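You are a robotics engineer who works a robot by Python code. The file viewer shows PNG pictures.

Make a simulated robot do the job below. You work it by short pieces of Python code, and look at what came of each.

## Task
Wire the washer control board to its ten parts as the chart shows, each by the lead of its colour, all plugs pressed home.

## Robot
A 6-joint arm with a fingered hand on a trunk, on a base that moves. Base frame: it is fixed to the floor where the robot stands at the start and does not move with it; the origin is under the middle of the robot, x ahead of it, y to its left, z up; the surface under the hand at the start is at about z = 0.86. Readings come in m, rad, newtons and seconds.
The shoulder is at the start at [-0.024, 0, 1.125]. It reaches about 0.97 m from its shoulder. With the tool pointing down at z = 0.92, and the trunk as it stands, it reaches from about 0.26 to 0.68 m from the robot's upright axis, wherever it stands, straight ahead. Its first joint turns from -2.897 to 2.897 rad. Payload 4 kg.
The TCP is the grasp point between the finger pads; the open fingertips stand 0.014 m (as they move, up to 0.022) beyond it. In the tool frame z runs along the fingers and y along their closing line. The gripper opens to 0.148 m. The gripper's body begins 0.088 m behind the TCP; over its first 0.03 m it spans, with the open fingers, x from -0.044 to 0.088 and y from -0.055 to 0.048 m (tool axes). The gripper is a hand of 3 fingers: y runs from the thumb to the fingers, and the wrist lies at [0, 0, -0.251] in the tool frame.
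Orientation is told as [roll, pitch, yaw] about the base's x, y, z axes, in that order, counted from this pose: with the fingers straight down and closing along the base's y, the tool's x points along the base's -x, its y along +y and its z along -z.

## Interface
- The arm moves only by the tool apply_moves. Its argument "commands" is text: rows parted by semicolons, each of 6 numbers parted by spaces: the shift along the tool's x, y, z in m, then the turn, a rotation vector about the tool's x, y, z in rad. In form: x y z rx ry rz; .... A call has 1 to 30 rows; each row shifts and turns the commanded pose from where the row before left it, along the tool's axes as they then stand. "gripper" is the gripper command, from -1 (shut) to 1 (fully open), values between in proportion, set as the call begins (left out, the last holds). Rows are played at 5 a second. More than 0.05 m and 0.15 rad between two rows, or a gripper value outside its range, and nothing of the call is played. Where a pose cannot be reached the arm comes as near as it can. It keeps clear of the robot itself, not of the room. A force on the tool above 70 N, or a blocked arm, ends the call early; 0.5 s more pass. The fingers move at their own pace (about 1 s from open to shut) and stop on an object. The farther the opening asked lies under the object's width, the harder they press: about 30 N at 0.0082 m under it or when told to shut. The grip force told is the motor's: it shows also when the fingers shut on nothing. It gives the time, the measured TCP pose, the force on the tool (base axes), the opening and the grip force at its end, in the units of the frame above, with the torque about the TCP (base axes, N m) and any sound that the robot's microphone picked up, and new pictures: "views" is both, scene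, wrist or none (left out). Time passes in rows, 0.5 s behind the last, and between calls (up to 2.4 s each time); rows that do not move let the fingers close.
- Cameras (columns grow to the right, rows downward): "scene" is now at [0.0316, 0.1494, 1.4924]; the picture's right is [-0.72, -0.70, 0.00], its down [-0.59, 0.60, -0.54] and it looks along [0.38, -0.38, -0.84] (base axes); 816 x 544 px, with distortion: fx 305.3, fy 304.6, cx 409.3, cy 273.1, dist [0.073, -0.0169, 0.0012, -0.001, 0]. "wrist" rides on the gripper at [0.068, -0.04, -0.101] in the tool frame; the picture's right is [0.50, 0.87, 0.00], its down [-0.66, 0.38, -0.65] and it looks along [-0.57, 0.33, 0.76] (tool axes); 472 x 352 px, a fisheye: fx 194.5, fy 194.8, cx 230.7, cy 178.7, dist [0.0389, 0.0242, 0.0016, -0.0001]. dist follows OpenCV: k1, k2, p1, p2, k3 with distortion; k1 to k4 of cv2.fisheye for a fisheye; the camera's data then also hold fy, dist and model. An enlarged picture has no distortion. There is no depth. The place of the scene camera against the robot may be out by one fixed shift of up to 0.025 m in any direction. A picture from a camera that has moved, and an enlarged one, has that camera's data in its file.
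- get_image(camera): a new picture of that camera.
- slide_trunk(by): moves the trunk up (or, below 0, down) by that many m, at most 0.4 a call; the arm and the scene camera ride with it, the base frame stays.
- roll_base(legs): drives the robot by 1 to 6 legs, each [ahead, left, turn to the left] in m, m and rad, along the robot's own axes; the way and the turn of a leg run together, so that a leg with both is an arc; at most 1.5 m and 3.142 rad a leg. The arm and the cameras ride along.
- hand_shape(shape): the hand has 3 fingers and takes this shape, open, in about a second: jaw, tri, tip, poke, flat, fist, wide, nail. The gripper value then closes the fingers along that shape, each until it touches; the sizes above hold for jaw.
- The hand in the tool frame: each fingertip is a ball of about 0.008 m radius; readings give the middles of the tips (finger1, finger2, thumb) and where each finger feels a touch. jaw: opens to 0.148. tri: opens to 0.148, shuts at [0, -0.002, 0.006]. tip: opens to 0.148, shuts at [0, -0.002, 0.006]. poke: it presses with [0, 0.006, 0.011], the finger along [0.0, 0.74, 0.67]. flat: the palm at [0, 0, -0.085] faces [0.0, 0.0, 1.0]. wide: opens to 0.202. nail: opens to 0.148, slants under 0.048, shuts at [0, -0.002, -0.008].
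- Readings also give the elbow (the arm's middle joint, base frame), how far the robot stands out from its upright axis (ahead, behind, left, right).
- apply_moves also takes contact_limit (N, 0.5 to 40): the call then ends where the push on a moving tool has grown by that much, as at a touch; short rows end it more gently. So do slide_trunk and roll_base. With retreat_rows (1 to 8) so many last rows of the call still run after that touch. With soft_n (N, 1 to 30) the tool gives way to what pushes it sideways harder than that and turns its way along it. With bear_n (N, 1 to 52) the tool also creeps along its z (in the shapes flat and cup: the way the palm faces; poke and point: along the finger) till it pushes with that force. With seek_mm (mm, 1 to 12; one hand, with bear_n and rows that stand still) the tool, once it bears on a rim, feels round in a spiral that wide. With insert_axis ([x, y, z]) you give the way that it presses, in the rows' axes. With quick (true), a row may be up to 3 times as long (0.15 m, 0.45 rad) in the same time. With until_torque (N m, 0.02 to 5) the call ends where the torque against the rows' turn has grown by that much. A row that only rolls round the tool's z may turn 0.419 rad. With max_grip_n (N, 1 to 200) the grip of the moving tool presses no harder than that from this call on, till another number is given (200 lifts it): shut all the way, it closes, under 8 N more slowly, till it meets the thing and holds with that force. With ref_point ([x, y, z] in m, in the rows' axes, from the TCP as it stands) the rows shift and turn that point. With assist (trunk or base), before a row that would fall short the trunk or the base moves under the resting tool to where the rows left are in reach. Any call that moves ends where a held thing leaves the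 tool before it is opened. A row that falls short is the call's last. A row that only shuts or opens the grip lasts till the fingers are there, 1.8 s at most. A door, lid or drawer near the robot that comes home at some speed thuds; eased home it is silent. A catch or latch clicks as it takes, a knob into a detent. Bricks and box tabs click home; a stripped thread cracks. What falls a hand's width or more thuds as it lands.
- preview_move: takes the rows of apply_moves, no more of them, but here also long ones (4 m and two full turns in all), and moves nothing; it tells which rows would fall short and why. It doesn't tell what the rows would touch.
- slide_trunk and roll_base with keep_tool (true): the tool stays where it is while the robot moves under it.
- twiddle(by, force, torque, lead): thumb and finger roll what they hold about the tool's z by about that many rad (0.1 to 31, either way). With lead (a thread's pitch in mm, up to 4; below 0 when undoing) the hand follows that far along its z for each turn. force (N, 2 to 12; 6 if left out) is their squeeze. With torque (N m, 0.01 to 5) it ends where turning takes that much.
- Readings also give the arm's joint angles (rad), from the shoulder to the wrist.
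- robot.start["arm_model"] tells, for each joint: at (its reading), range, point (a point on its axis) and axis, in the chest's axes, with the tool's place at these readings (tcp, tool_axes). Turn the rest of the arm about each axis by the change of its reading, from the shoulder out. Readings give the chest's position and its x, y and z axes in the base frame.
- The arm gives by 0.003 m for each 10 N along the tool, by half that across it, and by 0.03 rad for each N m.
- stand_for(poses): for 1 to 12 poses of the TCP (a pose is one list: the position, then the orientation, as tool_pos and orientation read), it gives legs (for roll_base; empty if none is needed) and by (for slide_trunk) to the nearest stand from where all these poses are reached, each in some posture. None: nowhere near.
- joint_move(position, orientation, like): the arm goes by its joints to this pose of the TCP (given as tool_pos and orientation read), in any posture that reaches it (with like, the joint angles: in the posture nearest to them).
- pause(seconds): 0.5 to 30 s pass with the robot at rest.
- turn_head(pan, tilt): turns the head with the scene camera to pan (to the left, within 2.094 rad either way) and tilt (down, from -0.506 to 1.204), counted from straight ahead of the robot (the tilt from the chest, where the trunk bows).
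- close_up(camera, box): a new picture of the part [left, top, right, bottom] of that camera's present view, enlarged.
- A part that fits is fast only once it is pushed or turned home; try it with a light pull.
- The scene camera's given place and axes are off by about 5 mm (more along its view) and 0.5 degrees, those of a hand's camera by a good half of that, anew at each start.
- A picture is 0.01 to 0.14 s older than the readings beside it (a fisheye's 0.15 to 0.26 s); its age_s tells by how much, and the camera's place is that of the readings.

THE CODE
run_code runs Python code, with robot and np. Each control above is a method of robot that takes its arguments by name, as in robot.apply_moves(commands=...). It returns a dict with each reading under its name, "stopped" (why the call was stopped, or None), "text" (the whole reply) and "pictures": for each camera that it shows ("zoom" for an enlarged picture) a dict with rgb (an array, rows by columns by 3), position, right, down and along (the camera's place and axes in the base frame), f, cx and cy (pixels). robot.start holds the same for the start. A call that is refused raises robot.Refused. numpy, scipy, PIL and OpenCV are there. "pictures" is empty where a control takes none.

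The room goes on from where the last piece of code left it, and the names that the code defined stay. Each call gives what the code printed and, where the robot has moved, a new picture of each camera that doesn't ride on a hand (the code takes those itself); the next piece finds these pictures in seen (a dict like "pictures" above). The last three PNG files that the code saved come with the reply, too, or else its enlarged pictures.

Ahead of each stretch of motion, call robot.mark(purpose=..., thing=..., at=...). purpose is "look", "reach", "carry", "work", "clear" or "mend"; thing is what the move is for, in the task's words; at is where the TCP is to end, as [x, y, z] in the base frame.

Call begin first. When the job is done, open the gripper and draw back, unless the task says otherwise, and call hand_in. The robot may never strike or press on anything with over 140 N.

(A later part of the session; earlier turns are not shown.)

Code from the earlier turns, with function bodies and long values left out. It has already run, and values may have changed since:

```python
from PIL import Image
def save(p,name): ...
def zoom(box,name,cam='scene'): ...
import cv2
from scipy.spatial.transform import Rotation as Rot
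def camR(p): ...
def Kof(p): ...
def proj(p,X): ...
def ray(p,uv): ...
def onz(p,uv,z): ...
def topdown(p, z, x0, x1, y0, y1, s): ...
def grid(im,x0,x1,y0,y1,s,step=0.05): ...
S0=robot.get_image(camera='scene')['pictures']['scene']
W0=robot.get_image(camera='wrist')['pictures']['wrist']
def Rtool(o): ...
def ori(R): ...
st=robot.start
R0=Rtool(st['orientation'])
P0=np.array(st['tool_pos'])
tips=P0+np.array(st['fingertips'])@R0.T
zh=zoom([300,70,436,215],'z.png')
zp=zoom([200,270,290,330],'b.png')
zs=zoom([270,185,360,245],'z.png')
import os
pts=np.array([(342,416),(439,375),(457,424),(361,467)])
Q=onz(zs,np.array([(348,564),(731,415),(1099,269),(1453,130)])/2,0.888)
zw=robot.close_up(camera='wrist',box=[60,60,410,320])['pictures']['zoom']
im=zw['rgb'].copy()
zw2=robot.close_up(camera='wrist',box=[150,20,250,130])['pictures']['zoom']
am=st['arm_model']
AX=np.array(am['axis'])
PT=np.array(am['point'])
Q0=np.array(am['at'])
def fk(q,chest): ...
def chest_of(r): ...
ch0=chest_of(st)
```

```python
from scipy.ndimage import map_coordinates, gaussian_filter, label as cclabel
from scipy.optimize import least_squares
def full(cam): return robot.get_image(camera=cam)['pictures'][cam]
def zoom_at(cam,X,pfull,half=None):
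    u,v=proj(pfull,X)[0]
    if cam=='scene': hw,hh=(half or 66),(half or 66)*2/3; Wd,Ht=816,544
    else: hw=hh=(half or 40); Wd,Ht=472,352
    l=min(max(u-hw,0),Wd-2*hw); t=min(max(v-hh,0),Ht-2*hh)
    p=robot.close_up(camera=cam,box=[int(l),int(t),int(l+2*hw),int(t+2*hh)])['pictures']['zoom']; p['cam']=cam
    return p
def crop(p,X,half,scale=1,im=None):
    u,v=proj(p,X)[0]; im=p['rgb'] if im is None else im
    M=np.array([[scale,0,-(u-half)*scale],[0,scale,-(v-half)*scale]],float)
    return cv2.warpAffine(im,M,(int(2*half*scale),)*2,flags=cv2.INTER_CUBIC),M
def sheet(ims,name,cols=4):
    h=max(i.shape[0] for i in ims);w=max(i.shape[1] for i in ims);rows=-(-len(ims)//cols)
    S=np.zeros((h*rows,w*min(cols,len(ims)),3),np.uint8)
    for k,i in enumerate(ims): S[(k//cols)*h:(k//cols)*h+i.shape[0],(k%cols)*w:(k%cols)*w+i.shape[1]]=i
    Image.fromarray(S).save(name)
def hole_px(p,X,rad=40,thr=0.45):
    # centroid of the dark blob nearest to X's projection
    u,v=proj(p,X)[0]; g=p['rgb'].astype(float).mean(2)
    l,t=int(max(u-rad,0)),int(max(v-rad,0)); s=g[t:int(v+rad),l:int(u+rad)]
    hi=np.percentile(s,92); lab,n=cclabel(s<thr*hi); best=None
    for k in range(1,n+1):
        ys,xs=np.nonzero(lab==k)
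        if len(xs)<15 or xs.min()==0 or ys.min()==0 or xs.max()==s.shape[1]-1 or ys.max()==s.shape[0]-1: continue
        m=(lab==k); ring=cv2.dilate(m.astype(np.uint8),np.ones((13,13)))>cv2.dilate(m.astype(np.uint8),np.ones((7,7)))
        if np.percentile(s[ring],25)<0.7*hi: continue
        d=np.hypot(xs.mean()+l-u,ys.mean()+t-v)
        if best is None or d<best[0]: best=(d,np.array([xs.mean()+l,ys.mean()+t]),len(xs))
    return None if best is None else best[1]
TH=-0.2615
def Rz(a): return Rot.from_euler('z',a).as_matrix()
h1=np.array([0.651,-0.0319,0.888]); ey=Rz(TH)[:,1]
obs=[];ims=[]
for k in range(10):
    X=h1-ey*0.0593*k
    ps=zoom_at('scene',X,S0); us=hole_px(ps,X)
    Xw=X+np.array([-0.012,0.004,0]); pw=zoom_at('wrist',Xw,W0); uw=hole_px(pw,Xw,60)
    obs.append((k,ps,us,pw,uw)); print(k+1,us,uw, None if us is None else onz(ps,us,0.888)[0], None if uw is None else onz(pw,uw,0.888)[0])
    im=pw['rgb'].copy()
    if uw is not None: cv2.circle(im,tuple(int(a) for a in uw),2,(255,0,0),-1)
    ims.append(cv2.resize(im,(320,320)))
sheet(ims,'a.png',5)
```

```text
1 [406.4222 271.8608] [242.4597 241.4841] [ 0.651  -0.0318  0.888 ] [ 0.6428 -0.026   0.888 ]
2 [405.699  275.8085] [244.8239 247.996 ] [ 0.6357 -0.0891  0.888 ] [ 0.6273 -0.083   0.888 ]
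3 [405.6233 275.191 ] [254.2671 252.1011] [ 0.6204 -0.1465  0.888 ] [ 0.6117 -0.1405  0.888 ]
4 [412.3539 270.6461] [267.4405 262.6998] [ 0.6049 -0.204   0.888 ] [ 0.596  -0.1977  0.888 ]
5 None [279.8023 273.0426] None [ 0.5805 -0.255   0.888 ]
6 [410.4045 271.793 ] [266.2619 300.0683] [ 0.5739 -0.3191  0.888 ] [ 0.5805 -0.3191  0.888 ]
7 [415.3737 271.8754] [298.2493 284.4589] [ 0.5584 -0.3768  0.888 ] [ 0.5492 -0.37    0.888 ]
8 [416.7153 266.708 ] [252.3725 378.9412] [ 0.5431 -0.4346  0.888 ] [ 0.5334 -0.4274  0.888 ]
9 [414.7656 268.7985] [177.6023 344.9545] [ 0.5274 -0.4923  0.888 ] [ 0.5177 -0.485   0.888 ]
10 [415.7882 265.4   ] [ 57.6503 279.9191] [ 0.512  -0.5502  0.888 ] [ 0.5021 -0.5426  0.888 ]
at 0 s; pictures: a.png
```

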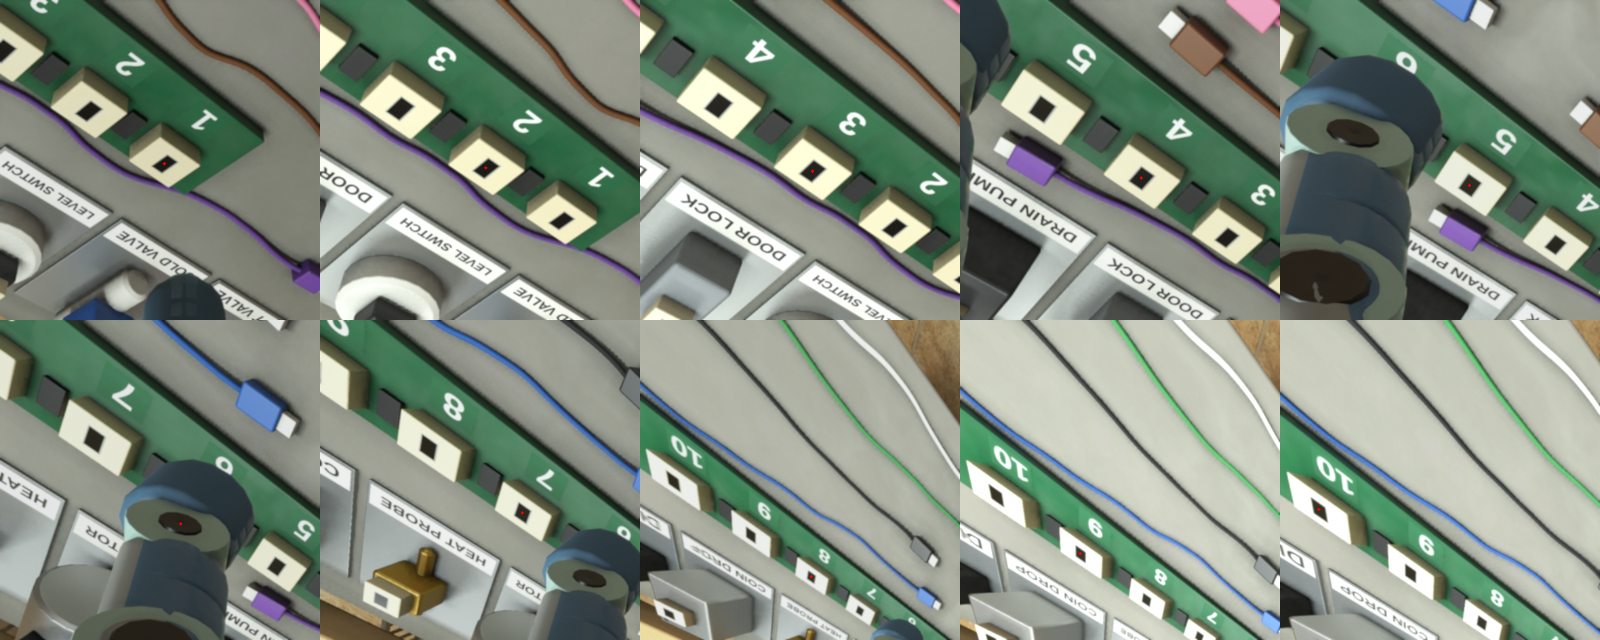

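```python
DIM=dict(L=0.024,W=0.016,T=0.014,Ln=0.009,Wn=0.011,Tn=0.007)
def boxes(D): return [(np.array([-D['L'],-D['W']/2,-D['T']/2]),np.array([0,D['W']/2,D['T']/2])),(np.array([0,-D['Wn']/2,-D['Tn']/2]),np.array([D['Ln'],D['Wn']/2,D['Tn']/2]))]
def box_edges():
    E=[]
    for ax in range(3):
        o=[i for i in range(3) if i!=ax]
        for s0 in (0,1):
            for s1 in (0,1):
                a=np.zeros(3);a[o[0]]=s0;a[o[1]]=s1;b=a.copy();b[ax]=1
                n0=np.zeros(3);n0[o[0]]=2*s0-1;n1=np.zeros(3);n1[o[1]]=2*s1-1
                E.append((a,b,n0,n1))
    return E
BE=box_edges()
def hits(o,P,lo,hi):
    d=P-o; t0=(lo-o)/d; t1=(hi-o)/d
    tn=np.minimum(t0,t1).max(1); tf=np.maximum(t0,t1).min(1)
    return (tn<tf)&(tn<0.9995)
def samples(p,pos,R,D,n=7):
    o=R.T@(p['position']-pos); B=boxes(D); out=[]
    for bi,(lo,hi) in enumerate(B):
        for a,b,n0,n1 in BE:
            mid=lo+(a+b)/2*(hi-lo); v=o-mid; v/=np.linalg.norm(v)
            f0,f1=n0@v,n1@v
            if f0<=0.0 and f1<=0.0: continue
            sil=not(f0>0.0 and f1>0.0)
            if not sil and min(f0,f1)<0.15: continue
            ts=np.linspace(0.18,0.82,n); U=a+(b-a)*ts[:,None]; P=lo+U*(hi-lo)
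            ok=~hits(o,P+v*2e-4,*B[1-bi])
            for u in U[ok]: out.append((bi,u,b-a,sil,n0+n1))
    return out
def pts3(S,pos,R,D):
    B=boxes(D); return pos+np.array([B[s[0]][0]+s[1]*(B[s[0]][1]-B[s[0]][0]) for s in S])@R.T
def draw(p,pos,R,D=DIM,half=70,scale=3):
    im,M=crop(p,pos-R[:,0]*0.008,half,scale); S=samples(p,pos,R,D,12)
    for u in proj(p,pts3(S,pos,R,D)):
        q=M@np.r_[u,1]; cv2.circle(im,(int(round(q[0])),int(round(q[1]))),1,(0,255,255),-1)
    return im
def find_edges(p,pos,R,D,rng,occ=None):
    S=samples(p,pos,R,D)
    if not S: return [],None,None,None
    P=pts3(S,pos,R,D)
    if 'sm' not in p: p['sm']=gaussian_filter(p['rgb'].astype(float),(1.0,1.0,0))
    u=proj(p,P); u2=proj(p,P+np.array([s[2] for s in S])@R.T*1e-4); t=u2-u; t/=np.linalg.norm(t,axis=1)[:,None]; nn=np.c_[-t[:,1],t[:,0]]
    pxmm=p['f']/np.linalg.norm(pos-p['position'])*1e-3
    k=np.arange(-rng*pxmm-1,rng*pxmm+1.01,0.5)
    prof=0
    for dt in (-1.5,0,1.5):
        C=u[:,None,:]+nn[:,None,:]*k[None,:,None]+t[:,None,:]*dt
        prof=prof+np.stack([map_coordinates(p['sm'][...,c],[C[...,1],C[...,0]],order=1,mode='nearest') for c in range(3)],-1)/3
    g=np.linalg.norm(prof[:,2:]-prof[:,:-2],axis=2); kk=k[1:-1]
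    j=np.argmax(g*np.exp(-0.5*(kk/(rng*pxmm*0.9))**2),1); jj=np.clip(j,1,len(kk)-2); I=np.arange(len(S))
    den=g[I,jj-1]-2*g[I,jj]+g[I,jj+1]; off=kk[jj]+0.5*np.clip(0.5*(g[I,jj-1]-g[I,jj+1])/np.where(den<-1e-6,den,-1e9),-1,1)
    w=np.clip((g[I,jj]-3)/12,0,1)*(j==jj)*np.array([(1.0 if s[3] else 0.5)*(1.3 if s[0] else 1) for s in S])
    H,Wd=p['rgb'].shape[:2]; w=w*((u[:,0]>3)&(u[:,0]<Wd-3)&(u[:,1]>3)&(u[:,1]<H-3))
    if occ is not None: w=w*~occ(p,P)
    return S,u+nn*off[:,None],nn,w/pxmm
def fit(views,x0,posefn,rngs=(3,2,1.2,0.8,0.6),prior=None,occ=None):
    x=np.array(x0,float)
    for rg in rngs:
        E=[find_edges(p,*posefn(x,i),rg,occ) for i,p in enumerate(views)]
        def res(x):
            o=[]
            for i,(p,(S,q,nn,w)) in enumerate(zip(views,E)):
                if S: o.append(((proj(p,pts3(S,*posefn(x,i)))-q)*nn).sum(1)*w)
            if prior: o.append(prior(x))
            return np.concatenate(o)
        s=least_squares(res,x,loss='cauchy',f_scale=max(0.2,rg*0.3),x_scale=1e-3); x=s.x
    r=s.fun; return x,float(np.median(abs(r[r!=0])))
HSV={'red':(2,),'orange':(13,),'yellow':(26,),'green':(66,),'blue':(110,),'purple':(133,),'pink':(163,),'brown':(11,)}
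# first guesses from the top-down map (scene): body centre, nose side
guess={('purple','L'):(0.729,0.127),('brown','L'):(0.655,0.180),('pink','L'):(0.599,0.204),('orange','L'):(0.553,0.150),('red','L'):(0.533,0.219),('yellow','L'):(0.489,0.198),
('brown','R'):(0.534,-0.209),('pink','R'):(0.498,-0.193),('orange','R'):(0.447,-0.245),('red','R'):(0.426,-0.175),('yellow','R'):(0.383,-0.197),('purple','R'):(0.651,-0.273),
('blue','L'):(0.503,-0.303),('black','L'):(0.446,-0.320),('green','L'):(0.405,-0.256),('white','L'):(0.363,-0.271)}
PV={};ims=[]
for key,g in guess.items():
    c=S0['position']+(np.r_[g,0.86]-S0['position'])*(1.4924-0.867)/(1.4924-0.86)
    yaw=TH+(np.pi/2 if key[1]=='L' else -np.pi/2); pos=c+Rz(yaw)[:,0]*0.012
    ps=zoom_at('scene',c,S0)
    x,e=fit([ps],[pos[0],pos[1],yaw],lambda x,i:(np.array([x[0],x[1],0.867]),Rz(x[2]),DIM))
    PV[key]=[ps,x]; print(key,x,round(e,2)); ims.append(draw(ps,np.array([x[0],x[1],0.867]),Rz(x[2]),half=65,scale=3))
sheet(ims,'a.png',4)
```

```text
('purple', 'L') [0.7212 0.1394 1.3346] 0.15
('brown', 'L') [0.6486 0.1901 1.2237] 0.17
('pink', 'L') [0.5928 0.213  1.2537] 0.18
('orange', 'L') [0.5478 0.1597 1.2842] 0.19
('red', 'L') [0.5281 0.2296 1.2661] 0.19
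('yellow', 'L') [0.4857 0.2086 1.3061] 0.15
('brown', 'R') [ 0.5229 -0.2141 -1.8437] 0.19
('pink', 'R') [ 0.4875 -0.1972 -1.7842] 0.2
('orange', 'R') [ 0.4366 -0.2498 -1.7808] 0.18
('red', 'R') [ 0.4172 -0.1797 -1.8091] 0.19
('yellow', 'R') [ 0.3746 -0.2011 -1.8272] 0.16
('purple', 'R') [ 0.6386 -0.2763 -1.6981] 0.14
('blue', 'L') [ 0.4974 -0.2851  1.3964] 0.12
('black', 'L') [ 0.443  -0.3014  1.3046] 0.18
('green', 'L') [ 0.4016 -0.237   1.345 ] 0.12
('white', 'L') [ 0.3599 -0.2532  1.3084] 0.18
at 0 s; pictures: a.png
```

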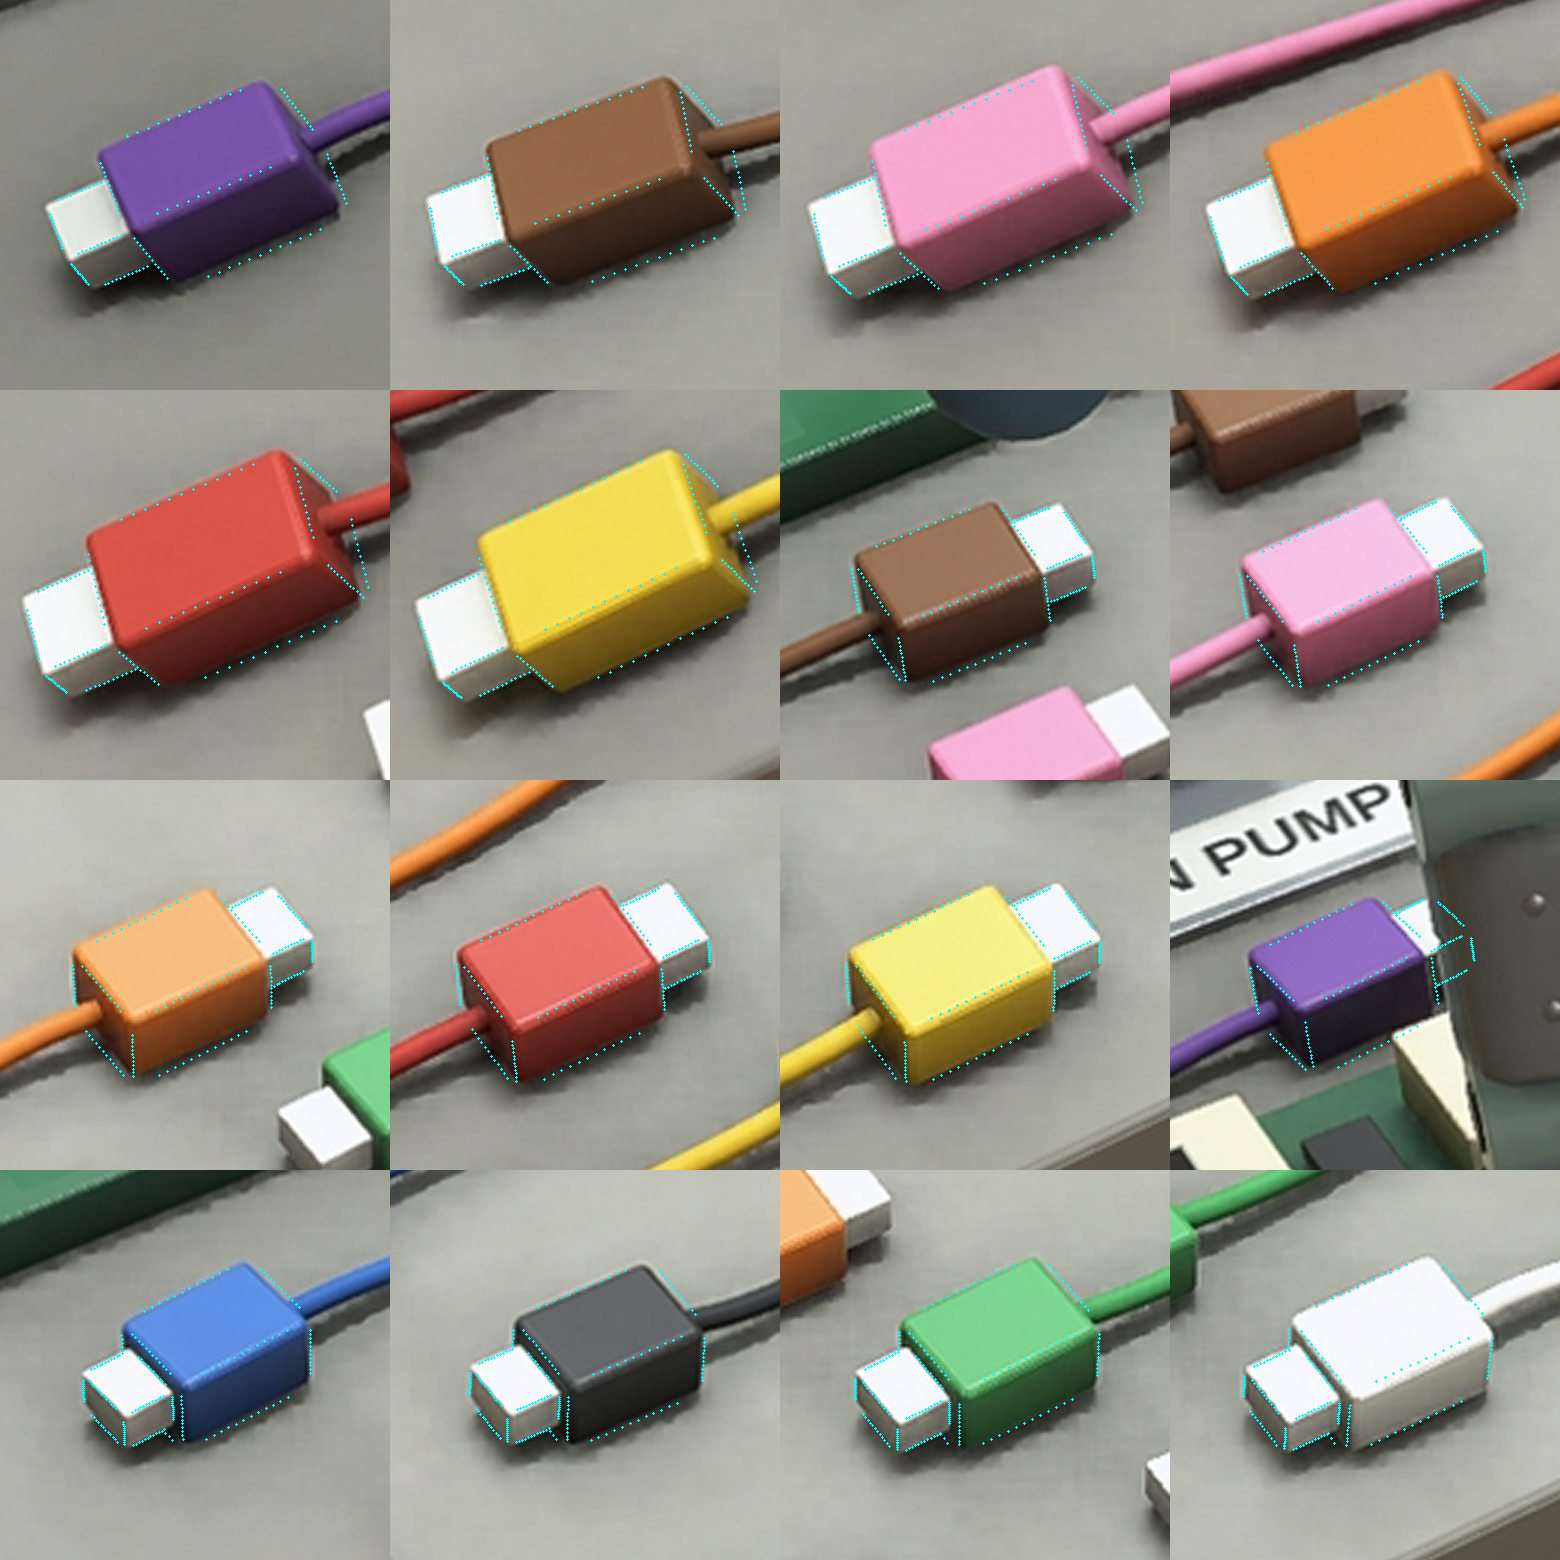

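```python
ims=[]
for key in PV:
    x=PV[key][1]; pos=np.array([x[0]-0.008,x[1]+0.0065,0.867])
    pw=zoom_at('wrist',pos-Rz(x[2])[:,0]*0.008,W0)
    xw,e=fit([pw],[pos[0],pos[1],x[2]],lambda x,i:(np.array([x[0],x[1],0.867]),Rz(x[2]),DIM),rngs=(4,3,2,1.2,0.8,0.8))
    PV[key]=PV[key][:2]+[pw,xw]; print(key,xw-x,round(e,2)); ims.append(draw(pw,np.array([xw[0],xw[1],0.867]),Rz(xw[2]),half=65,scale=3))
sheet(ims,'a.png',4)
keys=[k for k in PV if k[0] not in('white',) and k!=('purple','R')]
views=[PV[k][0] for k in keys]; DK=list(DIM)
x0=np.r_[[DIM[k] for k in DK],np.concatenate([PV[k][1] for k in keys])]
x,e=fit(views,x0,lambda x,i:(np.array([x[6+3*i],x[7+3*i],0.867]),Rz(x[8+3*i]),dict(zip(DK,x[:6]))),rngs=(1.2,0.8))
print(dict(zip(DK,x[:6].round(4))),e)
```

```text
('purple', 'L') [-0.0077  0.0074  0.0232] 0.21
('brown', 'L') [-0.0082  0.0079  0.0541] 0.25
('pink', 'L') [-0.008   0.0071  0.0448] 0.21
('orange', 'L') [-0.0084  0.0075  0.0099] 0.16
('red', 'L') [-0.0085  0.0081  0.0482] 0.24
('yellow', 'L') [-0.0091  0.0067 -0.0034] 0.22
('brown', 'R') [-0.0099  0.0067  0.0026] 0.22
('pink', 'R') [-0.0094  0.0067 -0.0064] 0.32
('orange', 'R') [-0.0096  0.0071 -0.0201] 0.27
('red', 'R') [-0.0096  0.0072 -0.0437] 0.34
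('yellow', 'R') [-0.0105  0.0072 -0.0515] 0.39
('purple', 'R') [-0.0091  0.0071 -0.0592] 0.21
('blue', 'L') [-0.0099  0.0074 -0.0118] 0.26
('black', 'L') [-0.0098  0.0072 -0.0173] 0.24
('green', 'L') [-0.0101  0.0064  0.0496] 0.24
('white', 'L') [-0.0106  0.0075  0.0353] 0.37
{'L': np.float64(0.0232), 'W': np.float64(0.017), 'T': np.float64(0.0122), 'Ln': np.float64(0.009), 'Wn': np.float64(0.0116), 'Tn': np.float64(0.0065)} 0.07093572866463596
at 0 s; pictures: a.png
```

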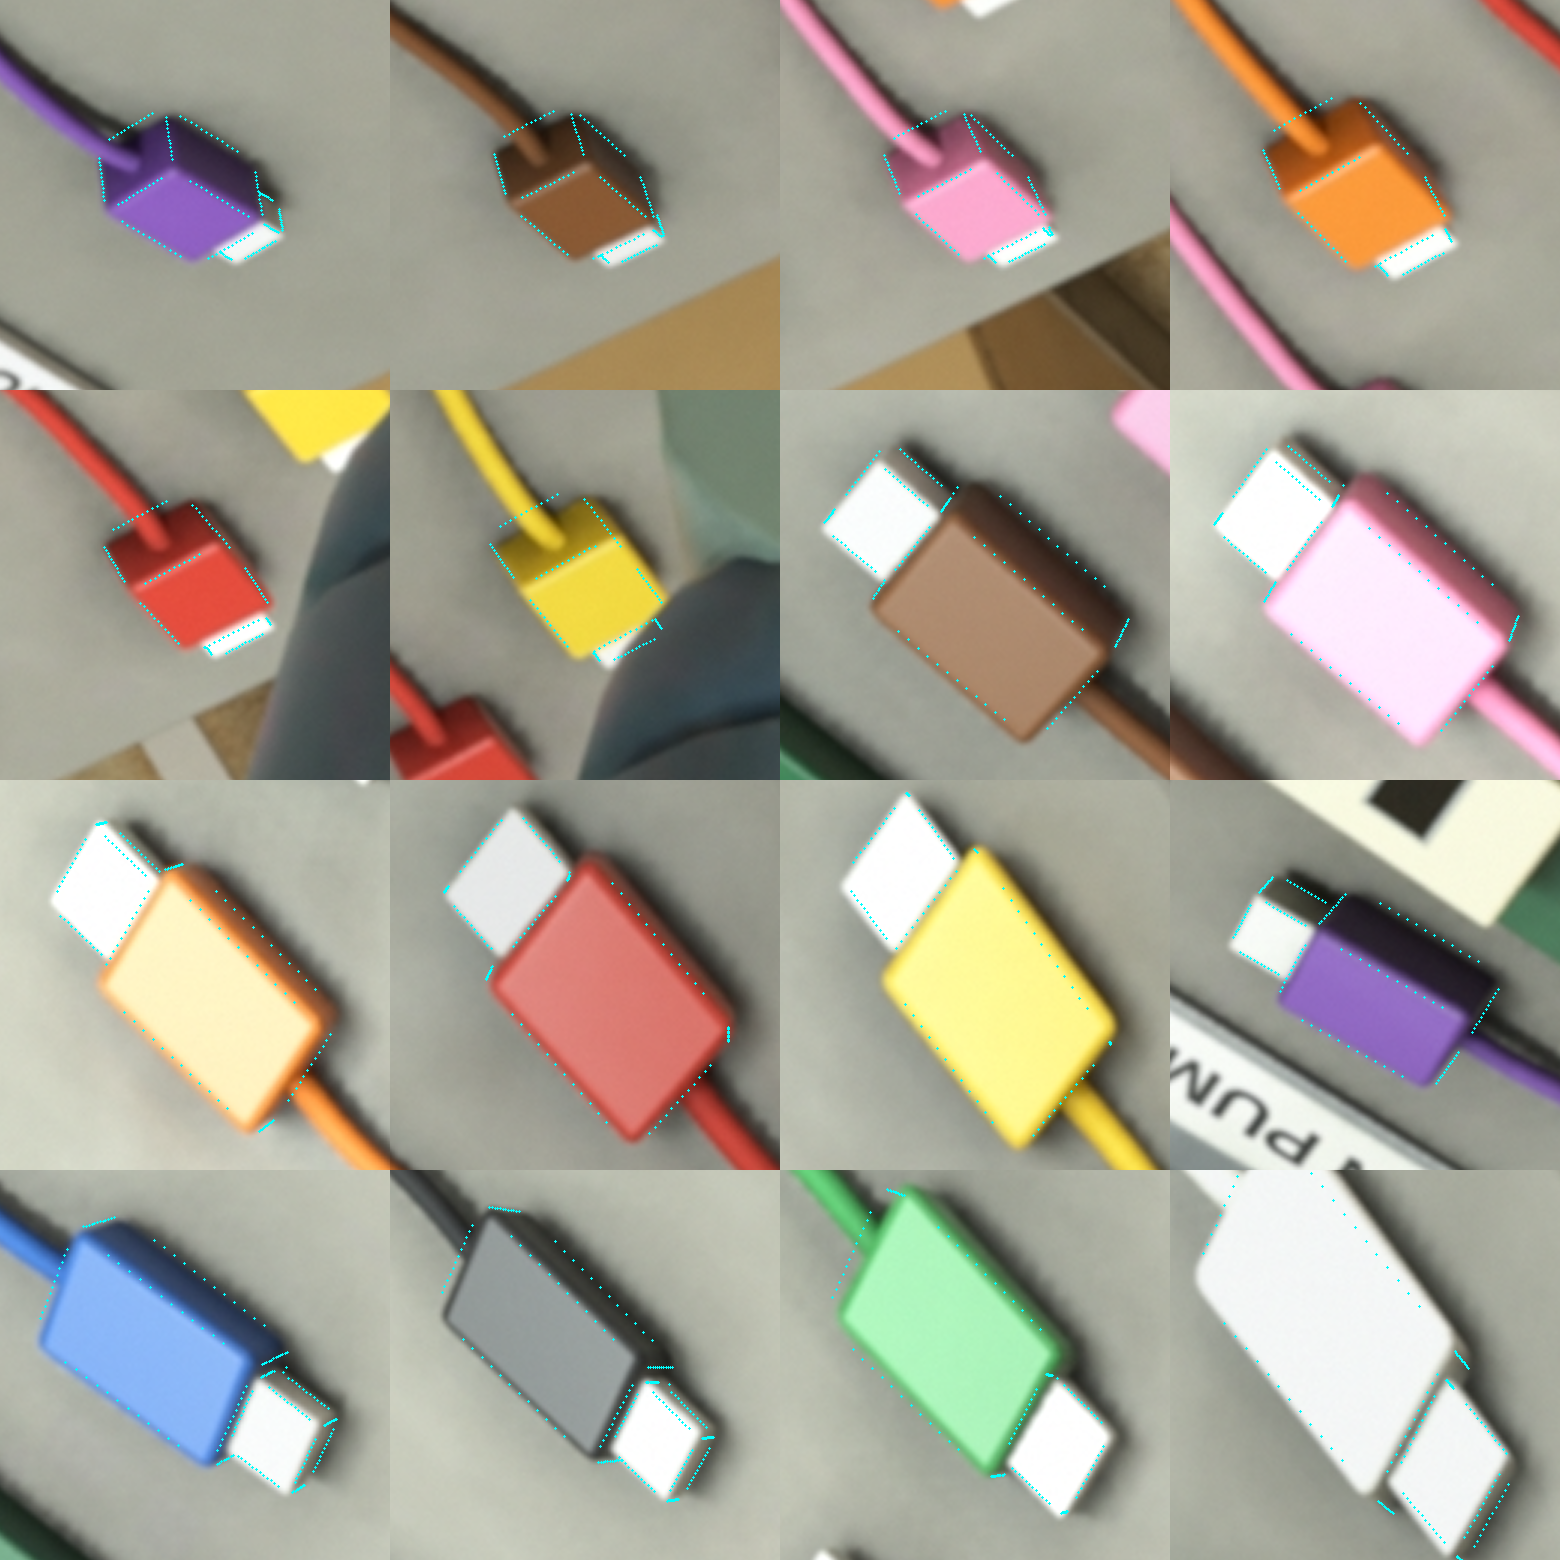

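```python
DIM.update(L=0.0233,W=0.0171,T=0.0123,Ln=0.009,Wn=0.0116,Tn=0.0065)
SC=np.array([-0.0093,0.0072,0.0])
def sc(p,shift=None):
    q=dict(p); q['position']=p['position']+(SC if shift is None else shift); return q
def tri(obs):
    A=np.zeros((3,3));b=np.zeros(3)
    for p,u in obs:
        v=ray(p,u)[0];M=np.eye(3)-np.outer(v,v);A+=M;b+=M@p['position']
    X=np.linalg.solve(A,b); return X,[float(np.linalg.norm(np.cross(X-p['position'],ray(p,u)[0]))) for p,u in obs]
TH=-0.265; O=np.array([0.5727,-0.2840,0.0]); RT=Rz(TH)
def toT(X): return (np.array(X)-O)@RT
def frT(X): return O+RT@np.array(X,float)
for nm,us,uw in (('heat',(1051/2,447/2),(91/2,271/2)),('coin',(1252/2,319/2),(6/2,238/2)),('door',(370/2,681/2),(292/2,411/2)),('level',(106/2,750/2),(360/2,443/2))):
    X,e=tri([(sc(zh),us),(W0,uw)]); print(nm,X,toT(X),e)
for k,v in PV.items(): print(k,toT(np.r_[v[1][:2],0.867]+SC),round(v[1][2]-TH,3))
print('robot',toT([0,0,0]),'corners',toT(onz(sc(S0),[(212,349),(173,202)],0.86)))
# tool pose for a plug pose: fingers 1,2 pinch the sides, thumb over the top
def Rgrip(a):
    # columns: tool axes in the plug frame (x nose, z up)
    z=np.array([np.sin(a),0,-np.cos(a)]); y=-np.array([np.cos(a),0,np.sin(a)]); return np.stack([np.cross(y,z),y,z],1)
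def Rins(lean):
    # plug frame in the socket: nose down, its top face toward lean (+1 left, -1 right)
    x=np.array([0,0,-1.]); z=RT[:,1]*lean; return np.stack([x,np.cross(z,x),z],1)
a=np.radians(62)
for nm,X,R in (('pick redR',frT([-0.185,0.085,0.88]),Rz(TH-np.pi/2)@Rgrip(a)),('board1',frT([0,0.27,0.92]),Rins(-1)@Rgrip(a)),('pick redL',frT([-0.18,0.46,0.88]),Rz(TH+np.pi/2)@Rgrip(a)),('hot L',frT([0.165,0.45,0.96]),Rins(1)@Rgrip(a)),('hot R',frT([0.165,0.45,0.96]),Rins(-1)@Rgrip(a))):
    r=robot.stand_for(poses=[list(X)+list(ori(R))]); print(nm,r['text'])
```

```text
heat [ 0.5676 -0.3627  1.0065] [ 0.0157 -0.0773  1.0065] [3.1237908643677816e-05, 3.123790864360355e-05]
coin [ 0.6925 -0.607   0.8998] [ 0.2002 -0.2803  0.8998] [0.0007660783344269282, 0.0007660783344268822]
door [ 0.7633 -0.1831  0.9033] [0.1575 0.1473 0.9033] [0.0002420027116741755, 0.00024200271167418655]
level [ 0.7851 -0.0858  0.9065] [0.1531 0.247  0.9065] [0.0075943921758901784, 0.0075943921758902045]
('purple', 'L') [0.0216 0.452  0.867 ] 1.6
('brown', 'L') [-0.0617  0.4819  0.867 ] 1.489
('pink', 'L') [-0.1216  0.4895  0.867 ] 1.519
('orange', 'L') [-0.1511  0.4262  0.867 ] 1.549
('red', 'L') [-0.1885  0.4884  0.867 ] 1.531
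('yellow', 'L') [-0.2239  0.4572  0.867 ] 1.571
('brown', 'R') [-0.0773  0.059   0.867 ] -1.579
('pink', 'R') [-0.1158  0.066   0.867 ] -1.519
('orange', 'R') [-0.1512  0.0018  0.867 ] -1.516
('red', 'R') [-0.1883  0.0645  0.867 ] -1.544
('yellow', 'R') [-0.2238  0.0326  0.867 ] -1.562
('purple', 'R') [0.0507 0.0292 0.867 ] -1.433
('blue', 'L') [-0.0833 -0.0163  0.867 ] 1.661
('black', 'L') [-0.1315 -0.0463  0.867 ] 1.57
('green', 'L') [-0.1883  0.0051  0.867 ] 1.61
('white', 'L') [-0.2243 -0.0215  0.867 ] 1.573
robot [-0.6271  0.1241  0.    ] corners [[-0.2535  0.522   0.86  ]
 [ 0.2319  0.5201  0.86  ]]
pick redR legs: []
by: 0.0
board1 legs: [[0.075, 0.0, 0.0]]
by: 0.0
pick redL legs: []
by: 0.0
hot L legs: [[0.525, 0.6, 0.0]]
by: 0.0
hot R legs: [[0.225, 0.0, 0.0]]
by: 0.0
at 0 s; pictures: scene
```

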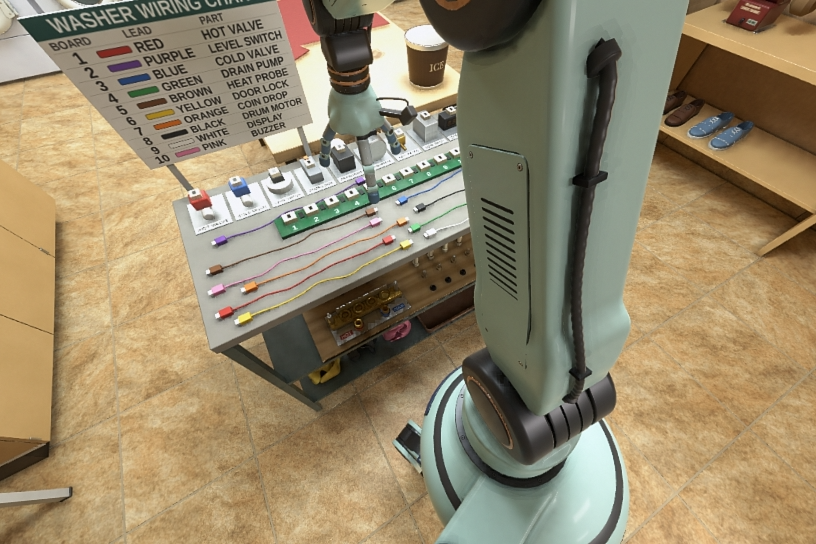

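```python
zz=zoom([330,330,660,544],'z.png'); os.remove('z.png')
im=zz['rgb'].copy()
for rad in (0.1,0.2,0.26,0.3):
    t=np.linspace(0,2*np.pi,200); 
    for u in proj(sc(zz),np.c_[rad*np.cos(t),rad*np.sin(t),0*t+0.05]): cv2.circle(im,(int(u[0]),int(u[1])),1,(255,0,0),-1)
Image.fromarray(im).save('a.png')
zw=robot.close_up(camera='wrist',box=[250,0,420,100])['pictures']['zoom']; im=zw['rgb'].copy()
for rad in (0.1,0.2,0.26,0.3):
    for u in proj(zw,np.c_[rad*np.cos(t),rad*np.sin(t),0*t+0.05]): cv2.circle(im,(int(u[0]),int(u[1])),1,(255,0,0),-1)
Image.fromarray(im).resize((944,944)).save('b.png')
for Y in (0.45,0.35,0.25,0.15,0.05,-0.05,-0.15,-0.25,-0.35,-0.45):
  for lean in (1,-1):
    X=frT([0.157,Y,0.95]); r=robot.stand_for(poses=[list(X)+list(ori(Rins(lean)@Rgrip(a)))])
    print(Y,lean,r.get('legs'),r.get('by'), toT([r['legs'][0][0],r['legs'][0][1],0])[:2] if r.get('legs') else '')
```

```text
0.45 1 [[0.525, 0.6, 0.0]] 0.0 [-0.2776  0.8406]
0.45 -1 [[0.225, 0.0, 0.0]] 0.0 [-0.4099  0.183 ]
0.35 1 [[0.225, 0.075, 0.0]] 0.0 [-0.4296  0.2554]
0.35 -1 [[0.225, -0.075, 0.0]] 0.0 [-0.3903  0.1106]
0.25 1 [[0.225, 0.0, 0.0]] 0.0 [-0.4099  0.183 ]
0.25 -1 [[0.225, -0.075, 0.0]] 0.0 [-0.3903  0.1106]
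0.15 1 [[0.225, -0.075, 0.0]] 0.0 [-0.3903  0.1106]
0.15 -1 [[0.225, -0.075, 0.0]] 0.0 [-0.3903  0.1106]
0.05 1 [[0.225, -0.075, 0.0]] 0.0 [-0.3903  0.1106]
0.05 -1 [[0.225, -0.15, 0.0]] 0.0 [-0.3707  0.0383]
-0.05 1 [[0.225, -0.075, 0.0]] 0.0 [-0.3903  0.1106]
-0.05 -1 [[0.225, -0.15, 0.0]] 0.0 [-0.3707  0.0383]
-0.15 1 [[0.225, -0.15, 0.0]] 0.0 [-0.3707  0.0383]
-0.15 -1 [[0.15, -0.375, 0.0]] 0.0 [-0.3841 -0.1985]
-0.25 1 [[0.225, -0.15, 0.0]] 0.0 [-0.3707  0.0383]
-0.25 -1 [[0.15, -0.375, 0.0]] 0.0 [-0.3841 -0.1985]
-0.35 1 [[0.15, -0.375, 0.0]] 0.0 [-0.3841 -0.1985]
-0.35 -1 [[0.15, -0.375, 0.0]] 0.0 [-0.3841 -0.1985]
-0.45 1 [[0.15, -0.375, 0.0]] 0.0 [-0.3841 -0.1985]
-0.45 -1 [[0.075, -1.05, 0.0]] 0.0 [-0.2797 -0.8696]
at 0 s; pictures: scene, a.png, b.png
```

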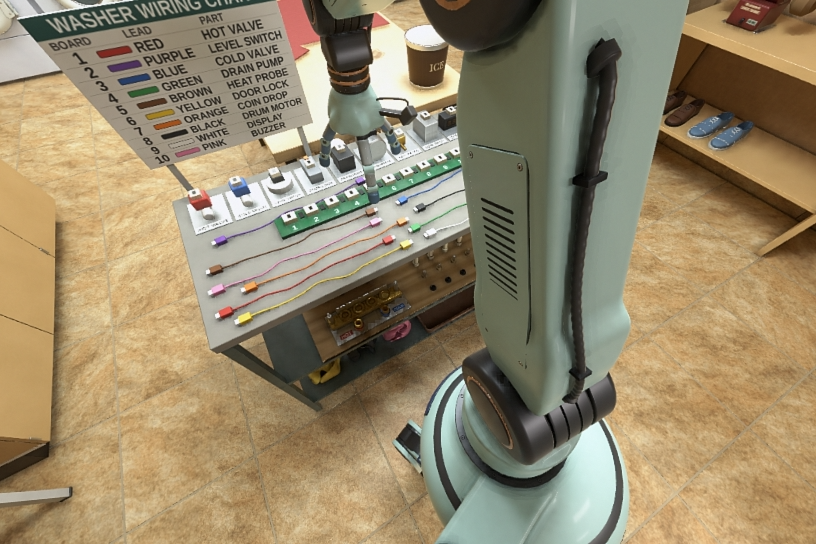

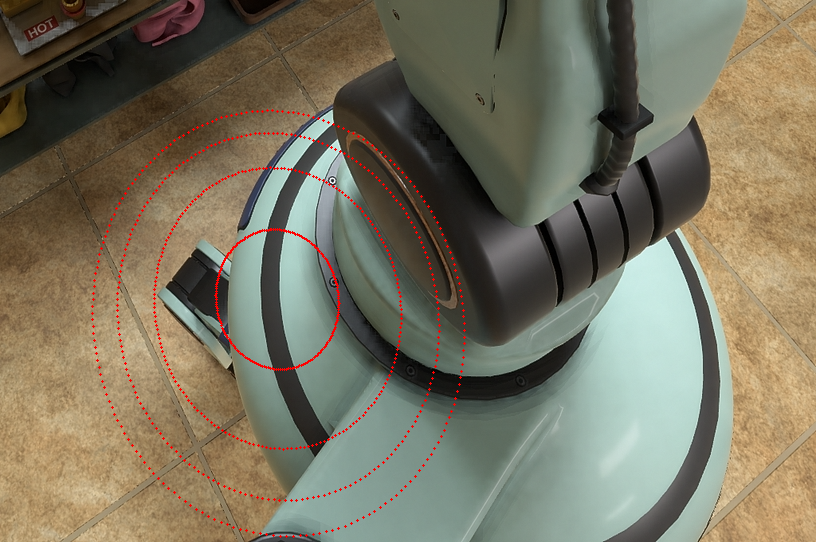

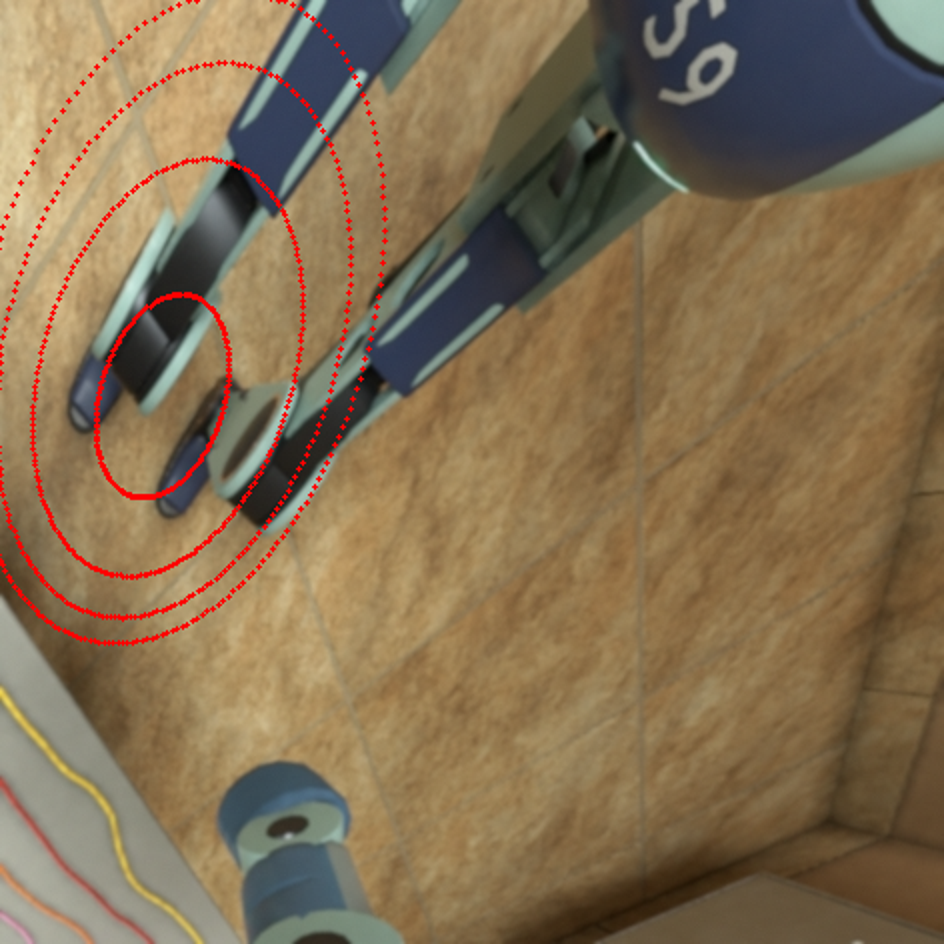

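```python
LOG=[]
last=dict(st)
def upd(r):
    global last
    last=r; LOG.append({k:v for k,v in r.items() if k!='pictures'}); return r
def show(r=None):
    r=r or last
    print('t',r['time_s'],'stop',r['stopped'],'T',toT(r['tool_pos']),'F',r['wrist_force'],'M',r['moment'],'gap',r['finger_gap'],'gf',r['grip_force'])
    known={'time_s','stopped','tool_pos','orientation','wrist_force','moment','finger_gap','grip_force','text','pictures','shape','elbow','trunk travel left (down, up)','robot x, y, heading','stands out','chest position','chest axes','head pan, tilt','arm_model'}
    print('   ',{k:v for k,v in r.items() if k not in known})
def leg_to(XT,head=None):
    x,y,h=last['robot x, y, heading']; head=TH if head is None else head
    d=Rz(-h)@(frT([XT[0],XT[1],0])-np.array([x,y,0])); w=head-h
    if abs(w)<1e-4: return [float(d[0]),float(d[1]),0.0]
    A=np.array([[np.sin(w),np.cos(w)-1],[1-np.cos(w),np.sin(w)]])/w
    v=np.linalg.solve(A,d[:2]); return [float(v[0]),float(v[1]),float(w)]
lg=leg_to([-0.455,0.29]); print(lg)
robot.mark(purpose='reach',thing='purple lead',at=[float(v) for v in frT([-0.03,0.153,1.10])])
r=upd(robot.roll_base(legs=[lg])); print(r['text']); print(toT(r['robot x, y, heading'][:2]+[0]))
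```

```text
[0.1941252763013817, 0.14441303396692662, -0.261]
time_s: 2.3
tool_pos: [0.5858, -0.1188, 1.1022]
orientation: [-0.001, -0.001, -0.255]
wrist_force: [0.4, 0.2, -0.3]
moment: [0.01, 0.01, 0.02]
finger_gap: 0.1479
grip_force: 0.1
shape: jaw
fingertips: [[0.0712, 0.0409, 0.0064], [-0.0716, 0.0406, 0.0063], [0.0001, -0.0815, 0.0067]]
joint angles: [0.316, 0.166, 0.0, 1.742, 0.045, 1.107, -1.906]
elbow: [0.3129, 0.0633, 1.4727]
trunk travel left (down, up): [-0.275, 0.042]
robot x, y, heading: [0.2079, 0.1218, -0.254]
stands out: [0.509, 0.278, 0.348, 0.26]
chest position: [0.1553, 0.1341, 1.1293]
chest axes: [[0.9592, -0.2498, -0.1325], [0.252, 0.9677, -0.0002], [0.1283, -0.0332, 0.9912]]
head pan, tilt: [-0.796, 1.004]
[-0.4583  0.2961  0.    ]
at 2 s; pictures: scene
```

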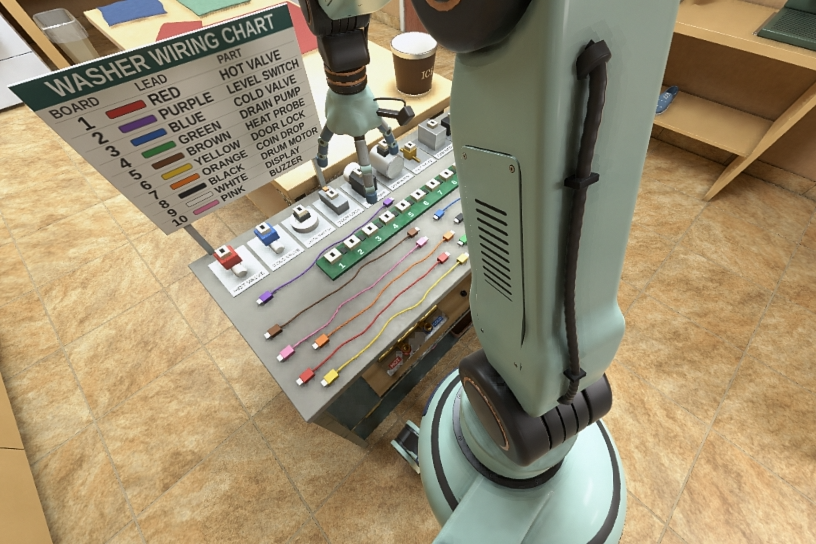

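```python
S1=full('scene');W1=full('wrist'); r1=dict(last)
Image.fromarray(W1['rgb']).resize((944,704),Image.LANCZOS).save('a.png')
HO=[] # (name, cam, view id, picture, pixel)
for k,ps,us,pw,uw in obs:
    if us is not None: HO.append((k+1,'scene',0,ps,us))
    if uw is not None and k!=5: HO.append((k+1,'wrist',0,pw,uw))
for k in range(10):
    X=frT([0,0.27-0.06*k,0.886])
    ps=zoom_at('scene',X-SC,S1); us=hole_px(ps,X-SC)
    pw=zoom_at('wrist',X,W1); uw=hole_px(pw,X,60)
    print(k+1,None if us is None else toT(onz(sc(ps),us,0.886)[0]), None if uw is None else toT(onz(pw,uw,0.886)[0]))
    for c,p,u in (('scene',ps,us),('wrist',pw,uw)):
        if u is not None and np.linalg.norm(onz(p,u,0.886)[0]-X)<0.02: HO.append((k+1,c,1,p,u))
PARTS=['hot','cold','level','door','drain','drum','heat','coin','display','buzzer']
ims=[];PZ={}
for i,nm in enumerate(PARTS):
    X=frT([0.157,0.45-0.1*i,0.915])
    ps=zoom_at('scene',X-SC,S1); pw=zoom_at('wrist',X,W1); PZ[nm]=(ps,pw)
    ims.append(crop(ps,X-SC,160)[0])
for i,nm in enumerate(PARTS): ims.append(cv2.resize(PZ[nm][1]['rgb'],(320,320)))
sheet(ims,'b.png',5)
```

```text
1 [0.0042 0.2699 0.886 ] [0.0024 0.27   0.886 ]
2 [0.0041 0.2102 0.886 ] [0.0022 0.2102 0.886 ]
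3 [0.0041 0.1503 0.886 ] [0.0022 0.1504 0.886 ]
4 [0.004  0.0905 0.886 ] None
5 [0.0039 0.0306 0.886 ] None
6 [ 0.0039 -0.0293  0.886 ] [ 0.0019 -0.0301  0.886 ]
7 [ 0.0037 -0.0892  0.886 ] [ 0.0013 -0.0903  0.886 ]
8 [ 0.0039 -0.1493  0.886 ] [ 0.0012 -0.1505  0.886 ]
9 None [ 0.0011 -0.2107  0.886 ]
10 None None
at 2 s; pictures: a.png, b.png
```

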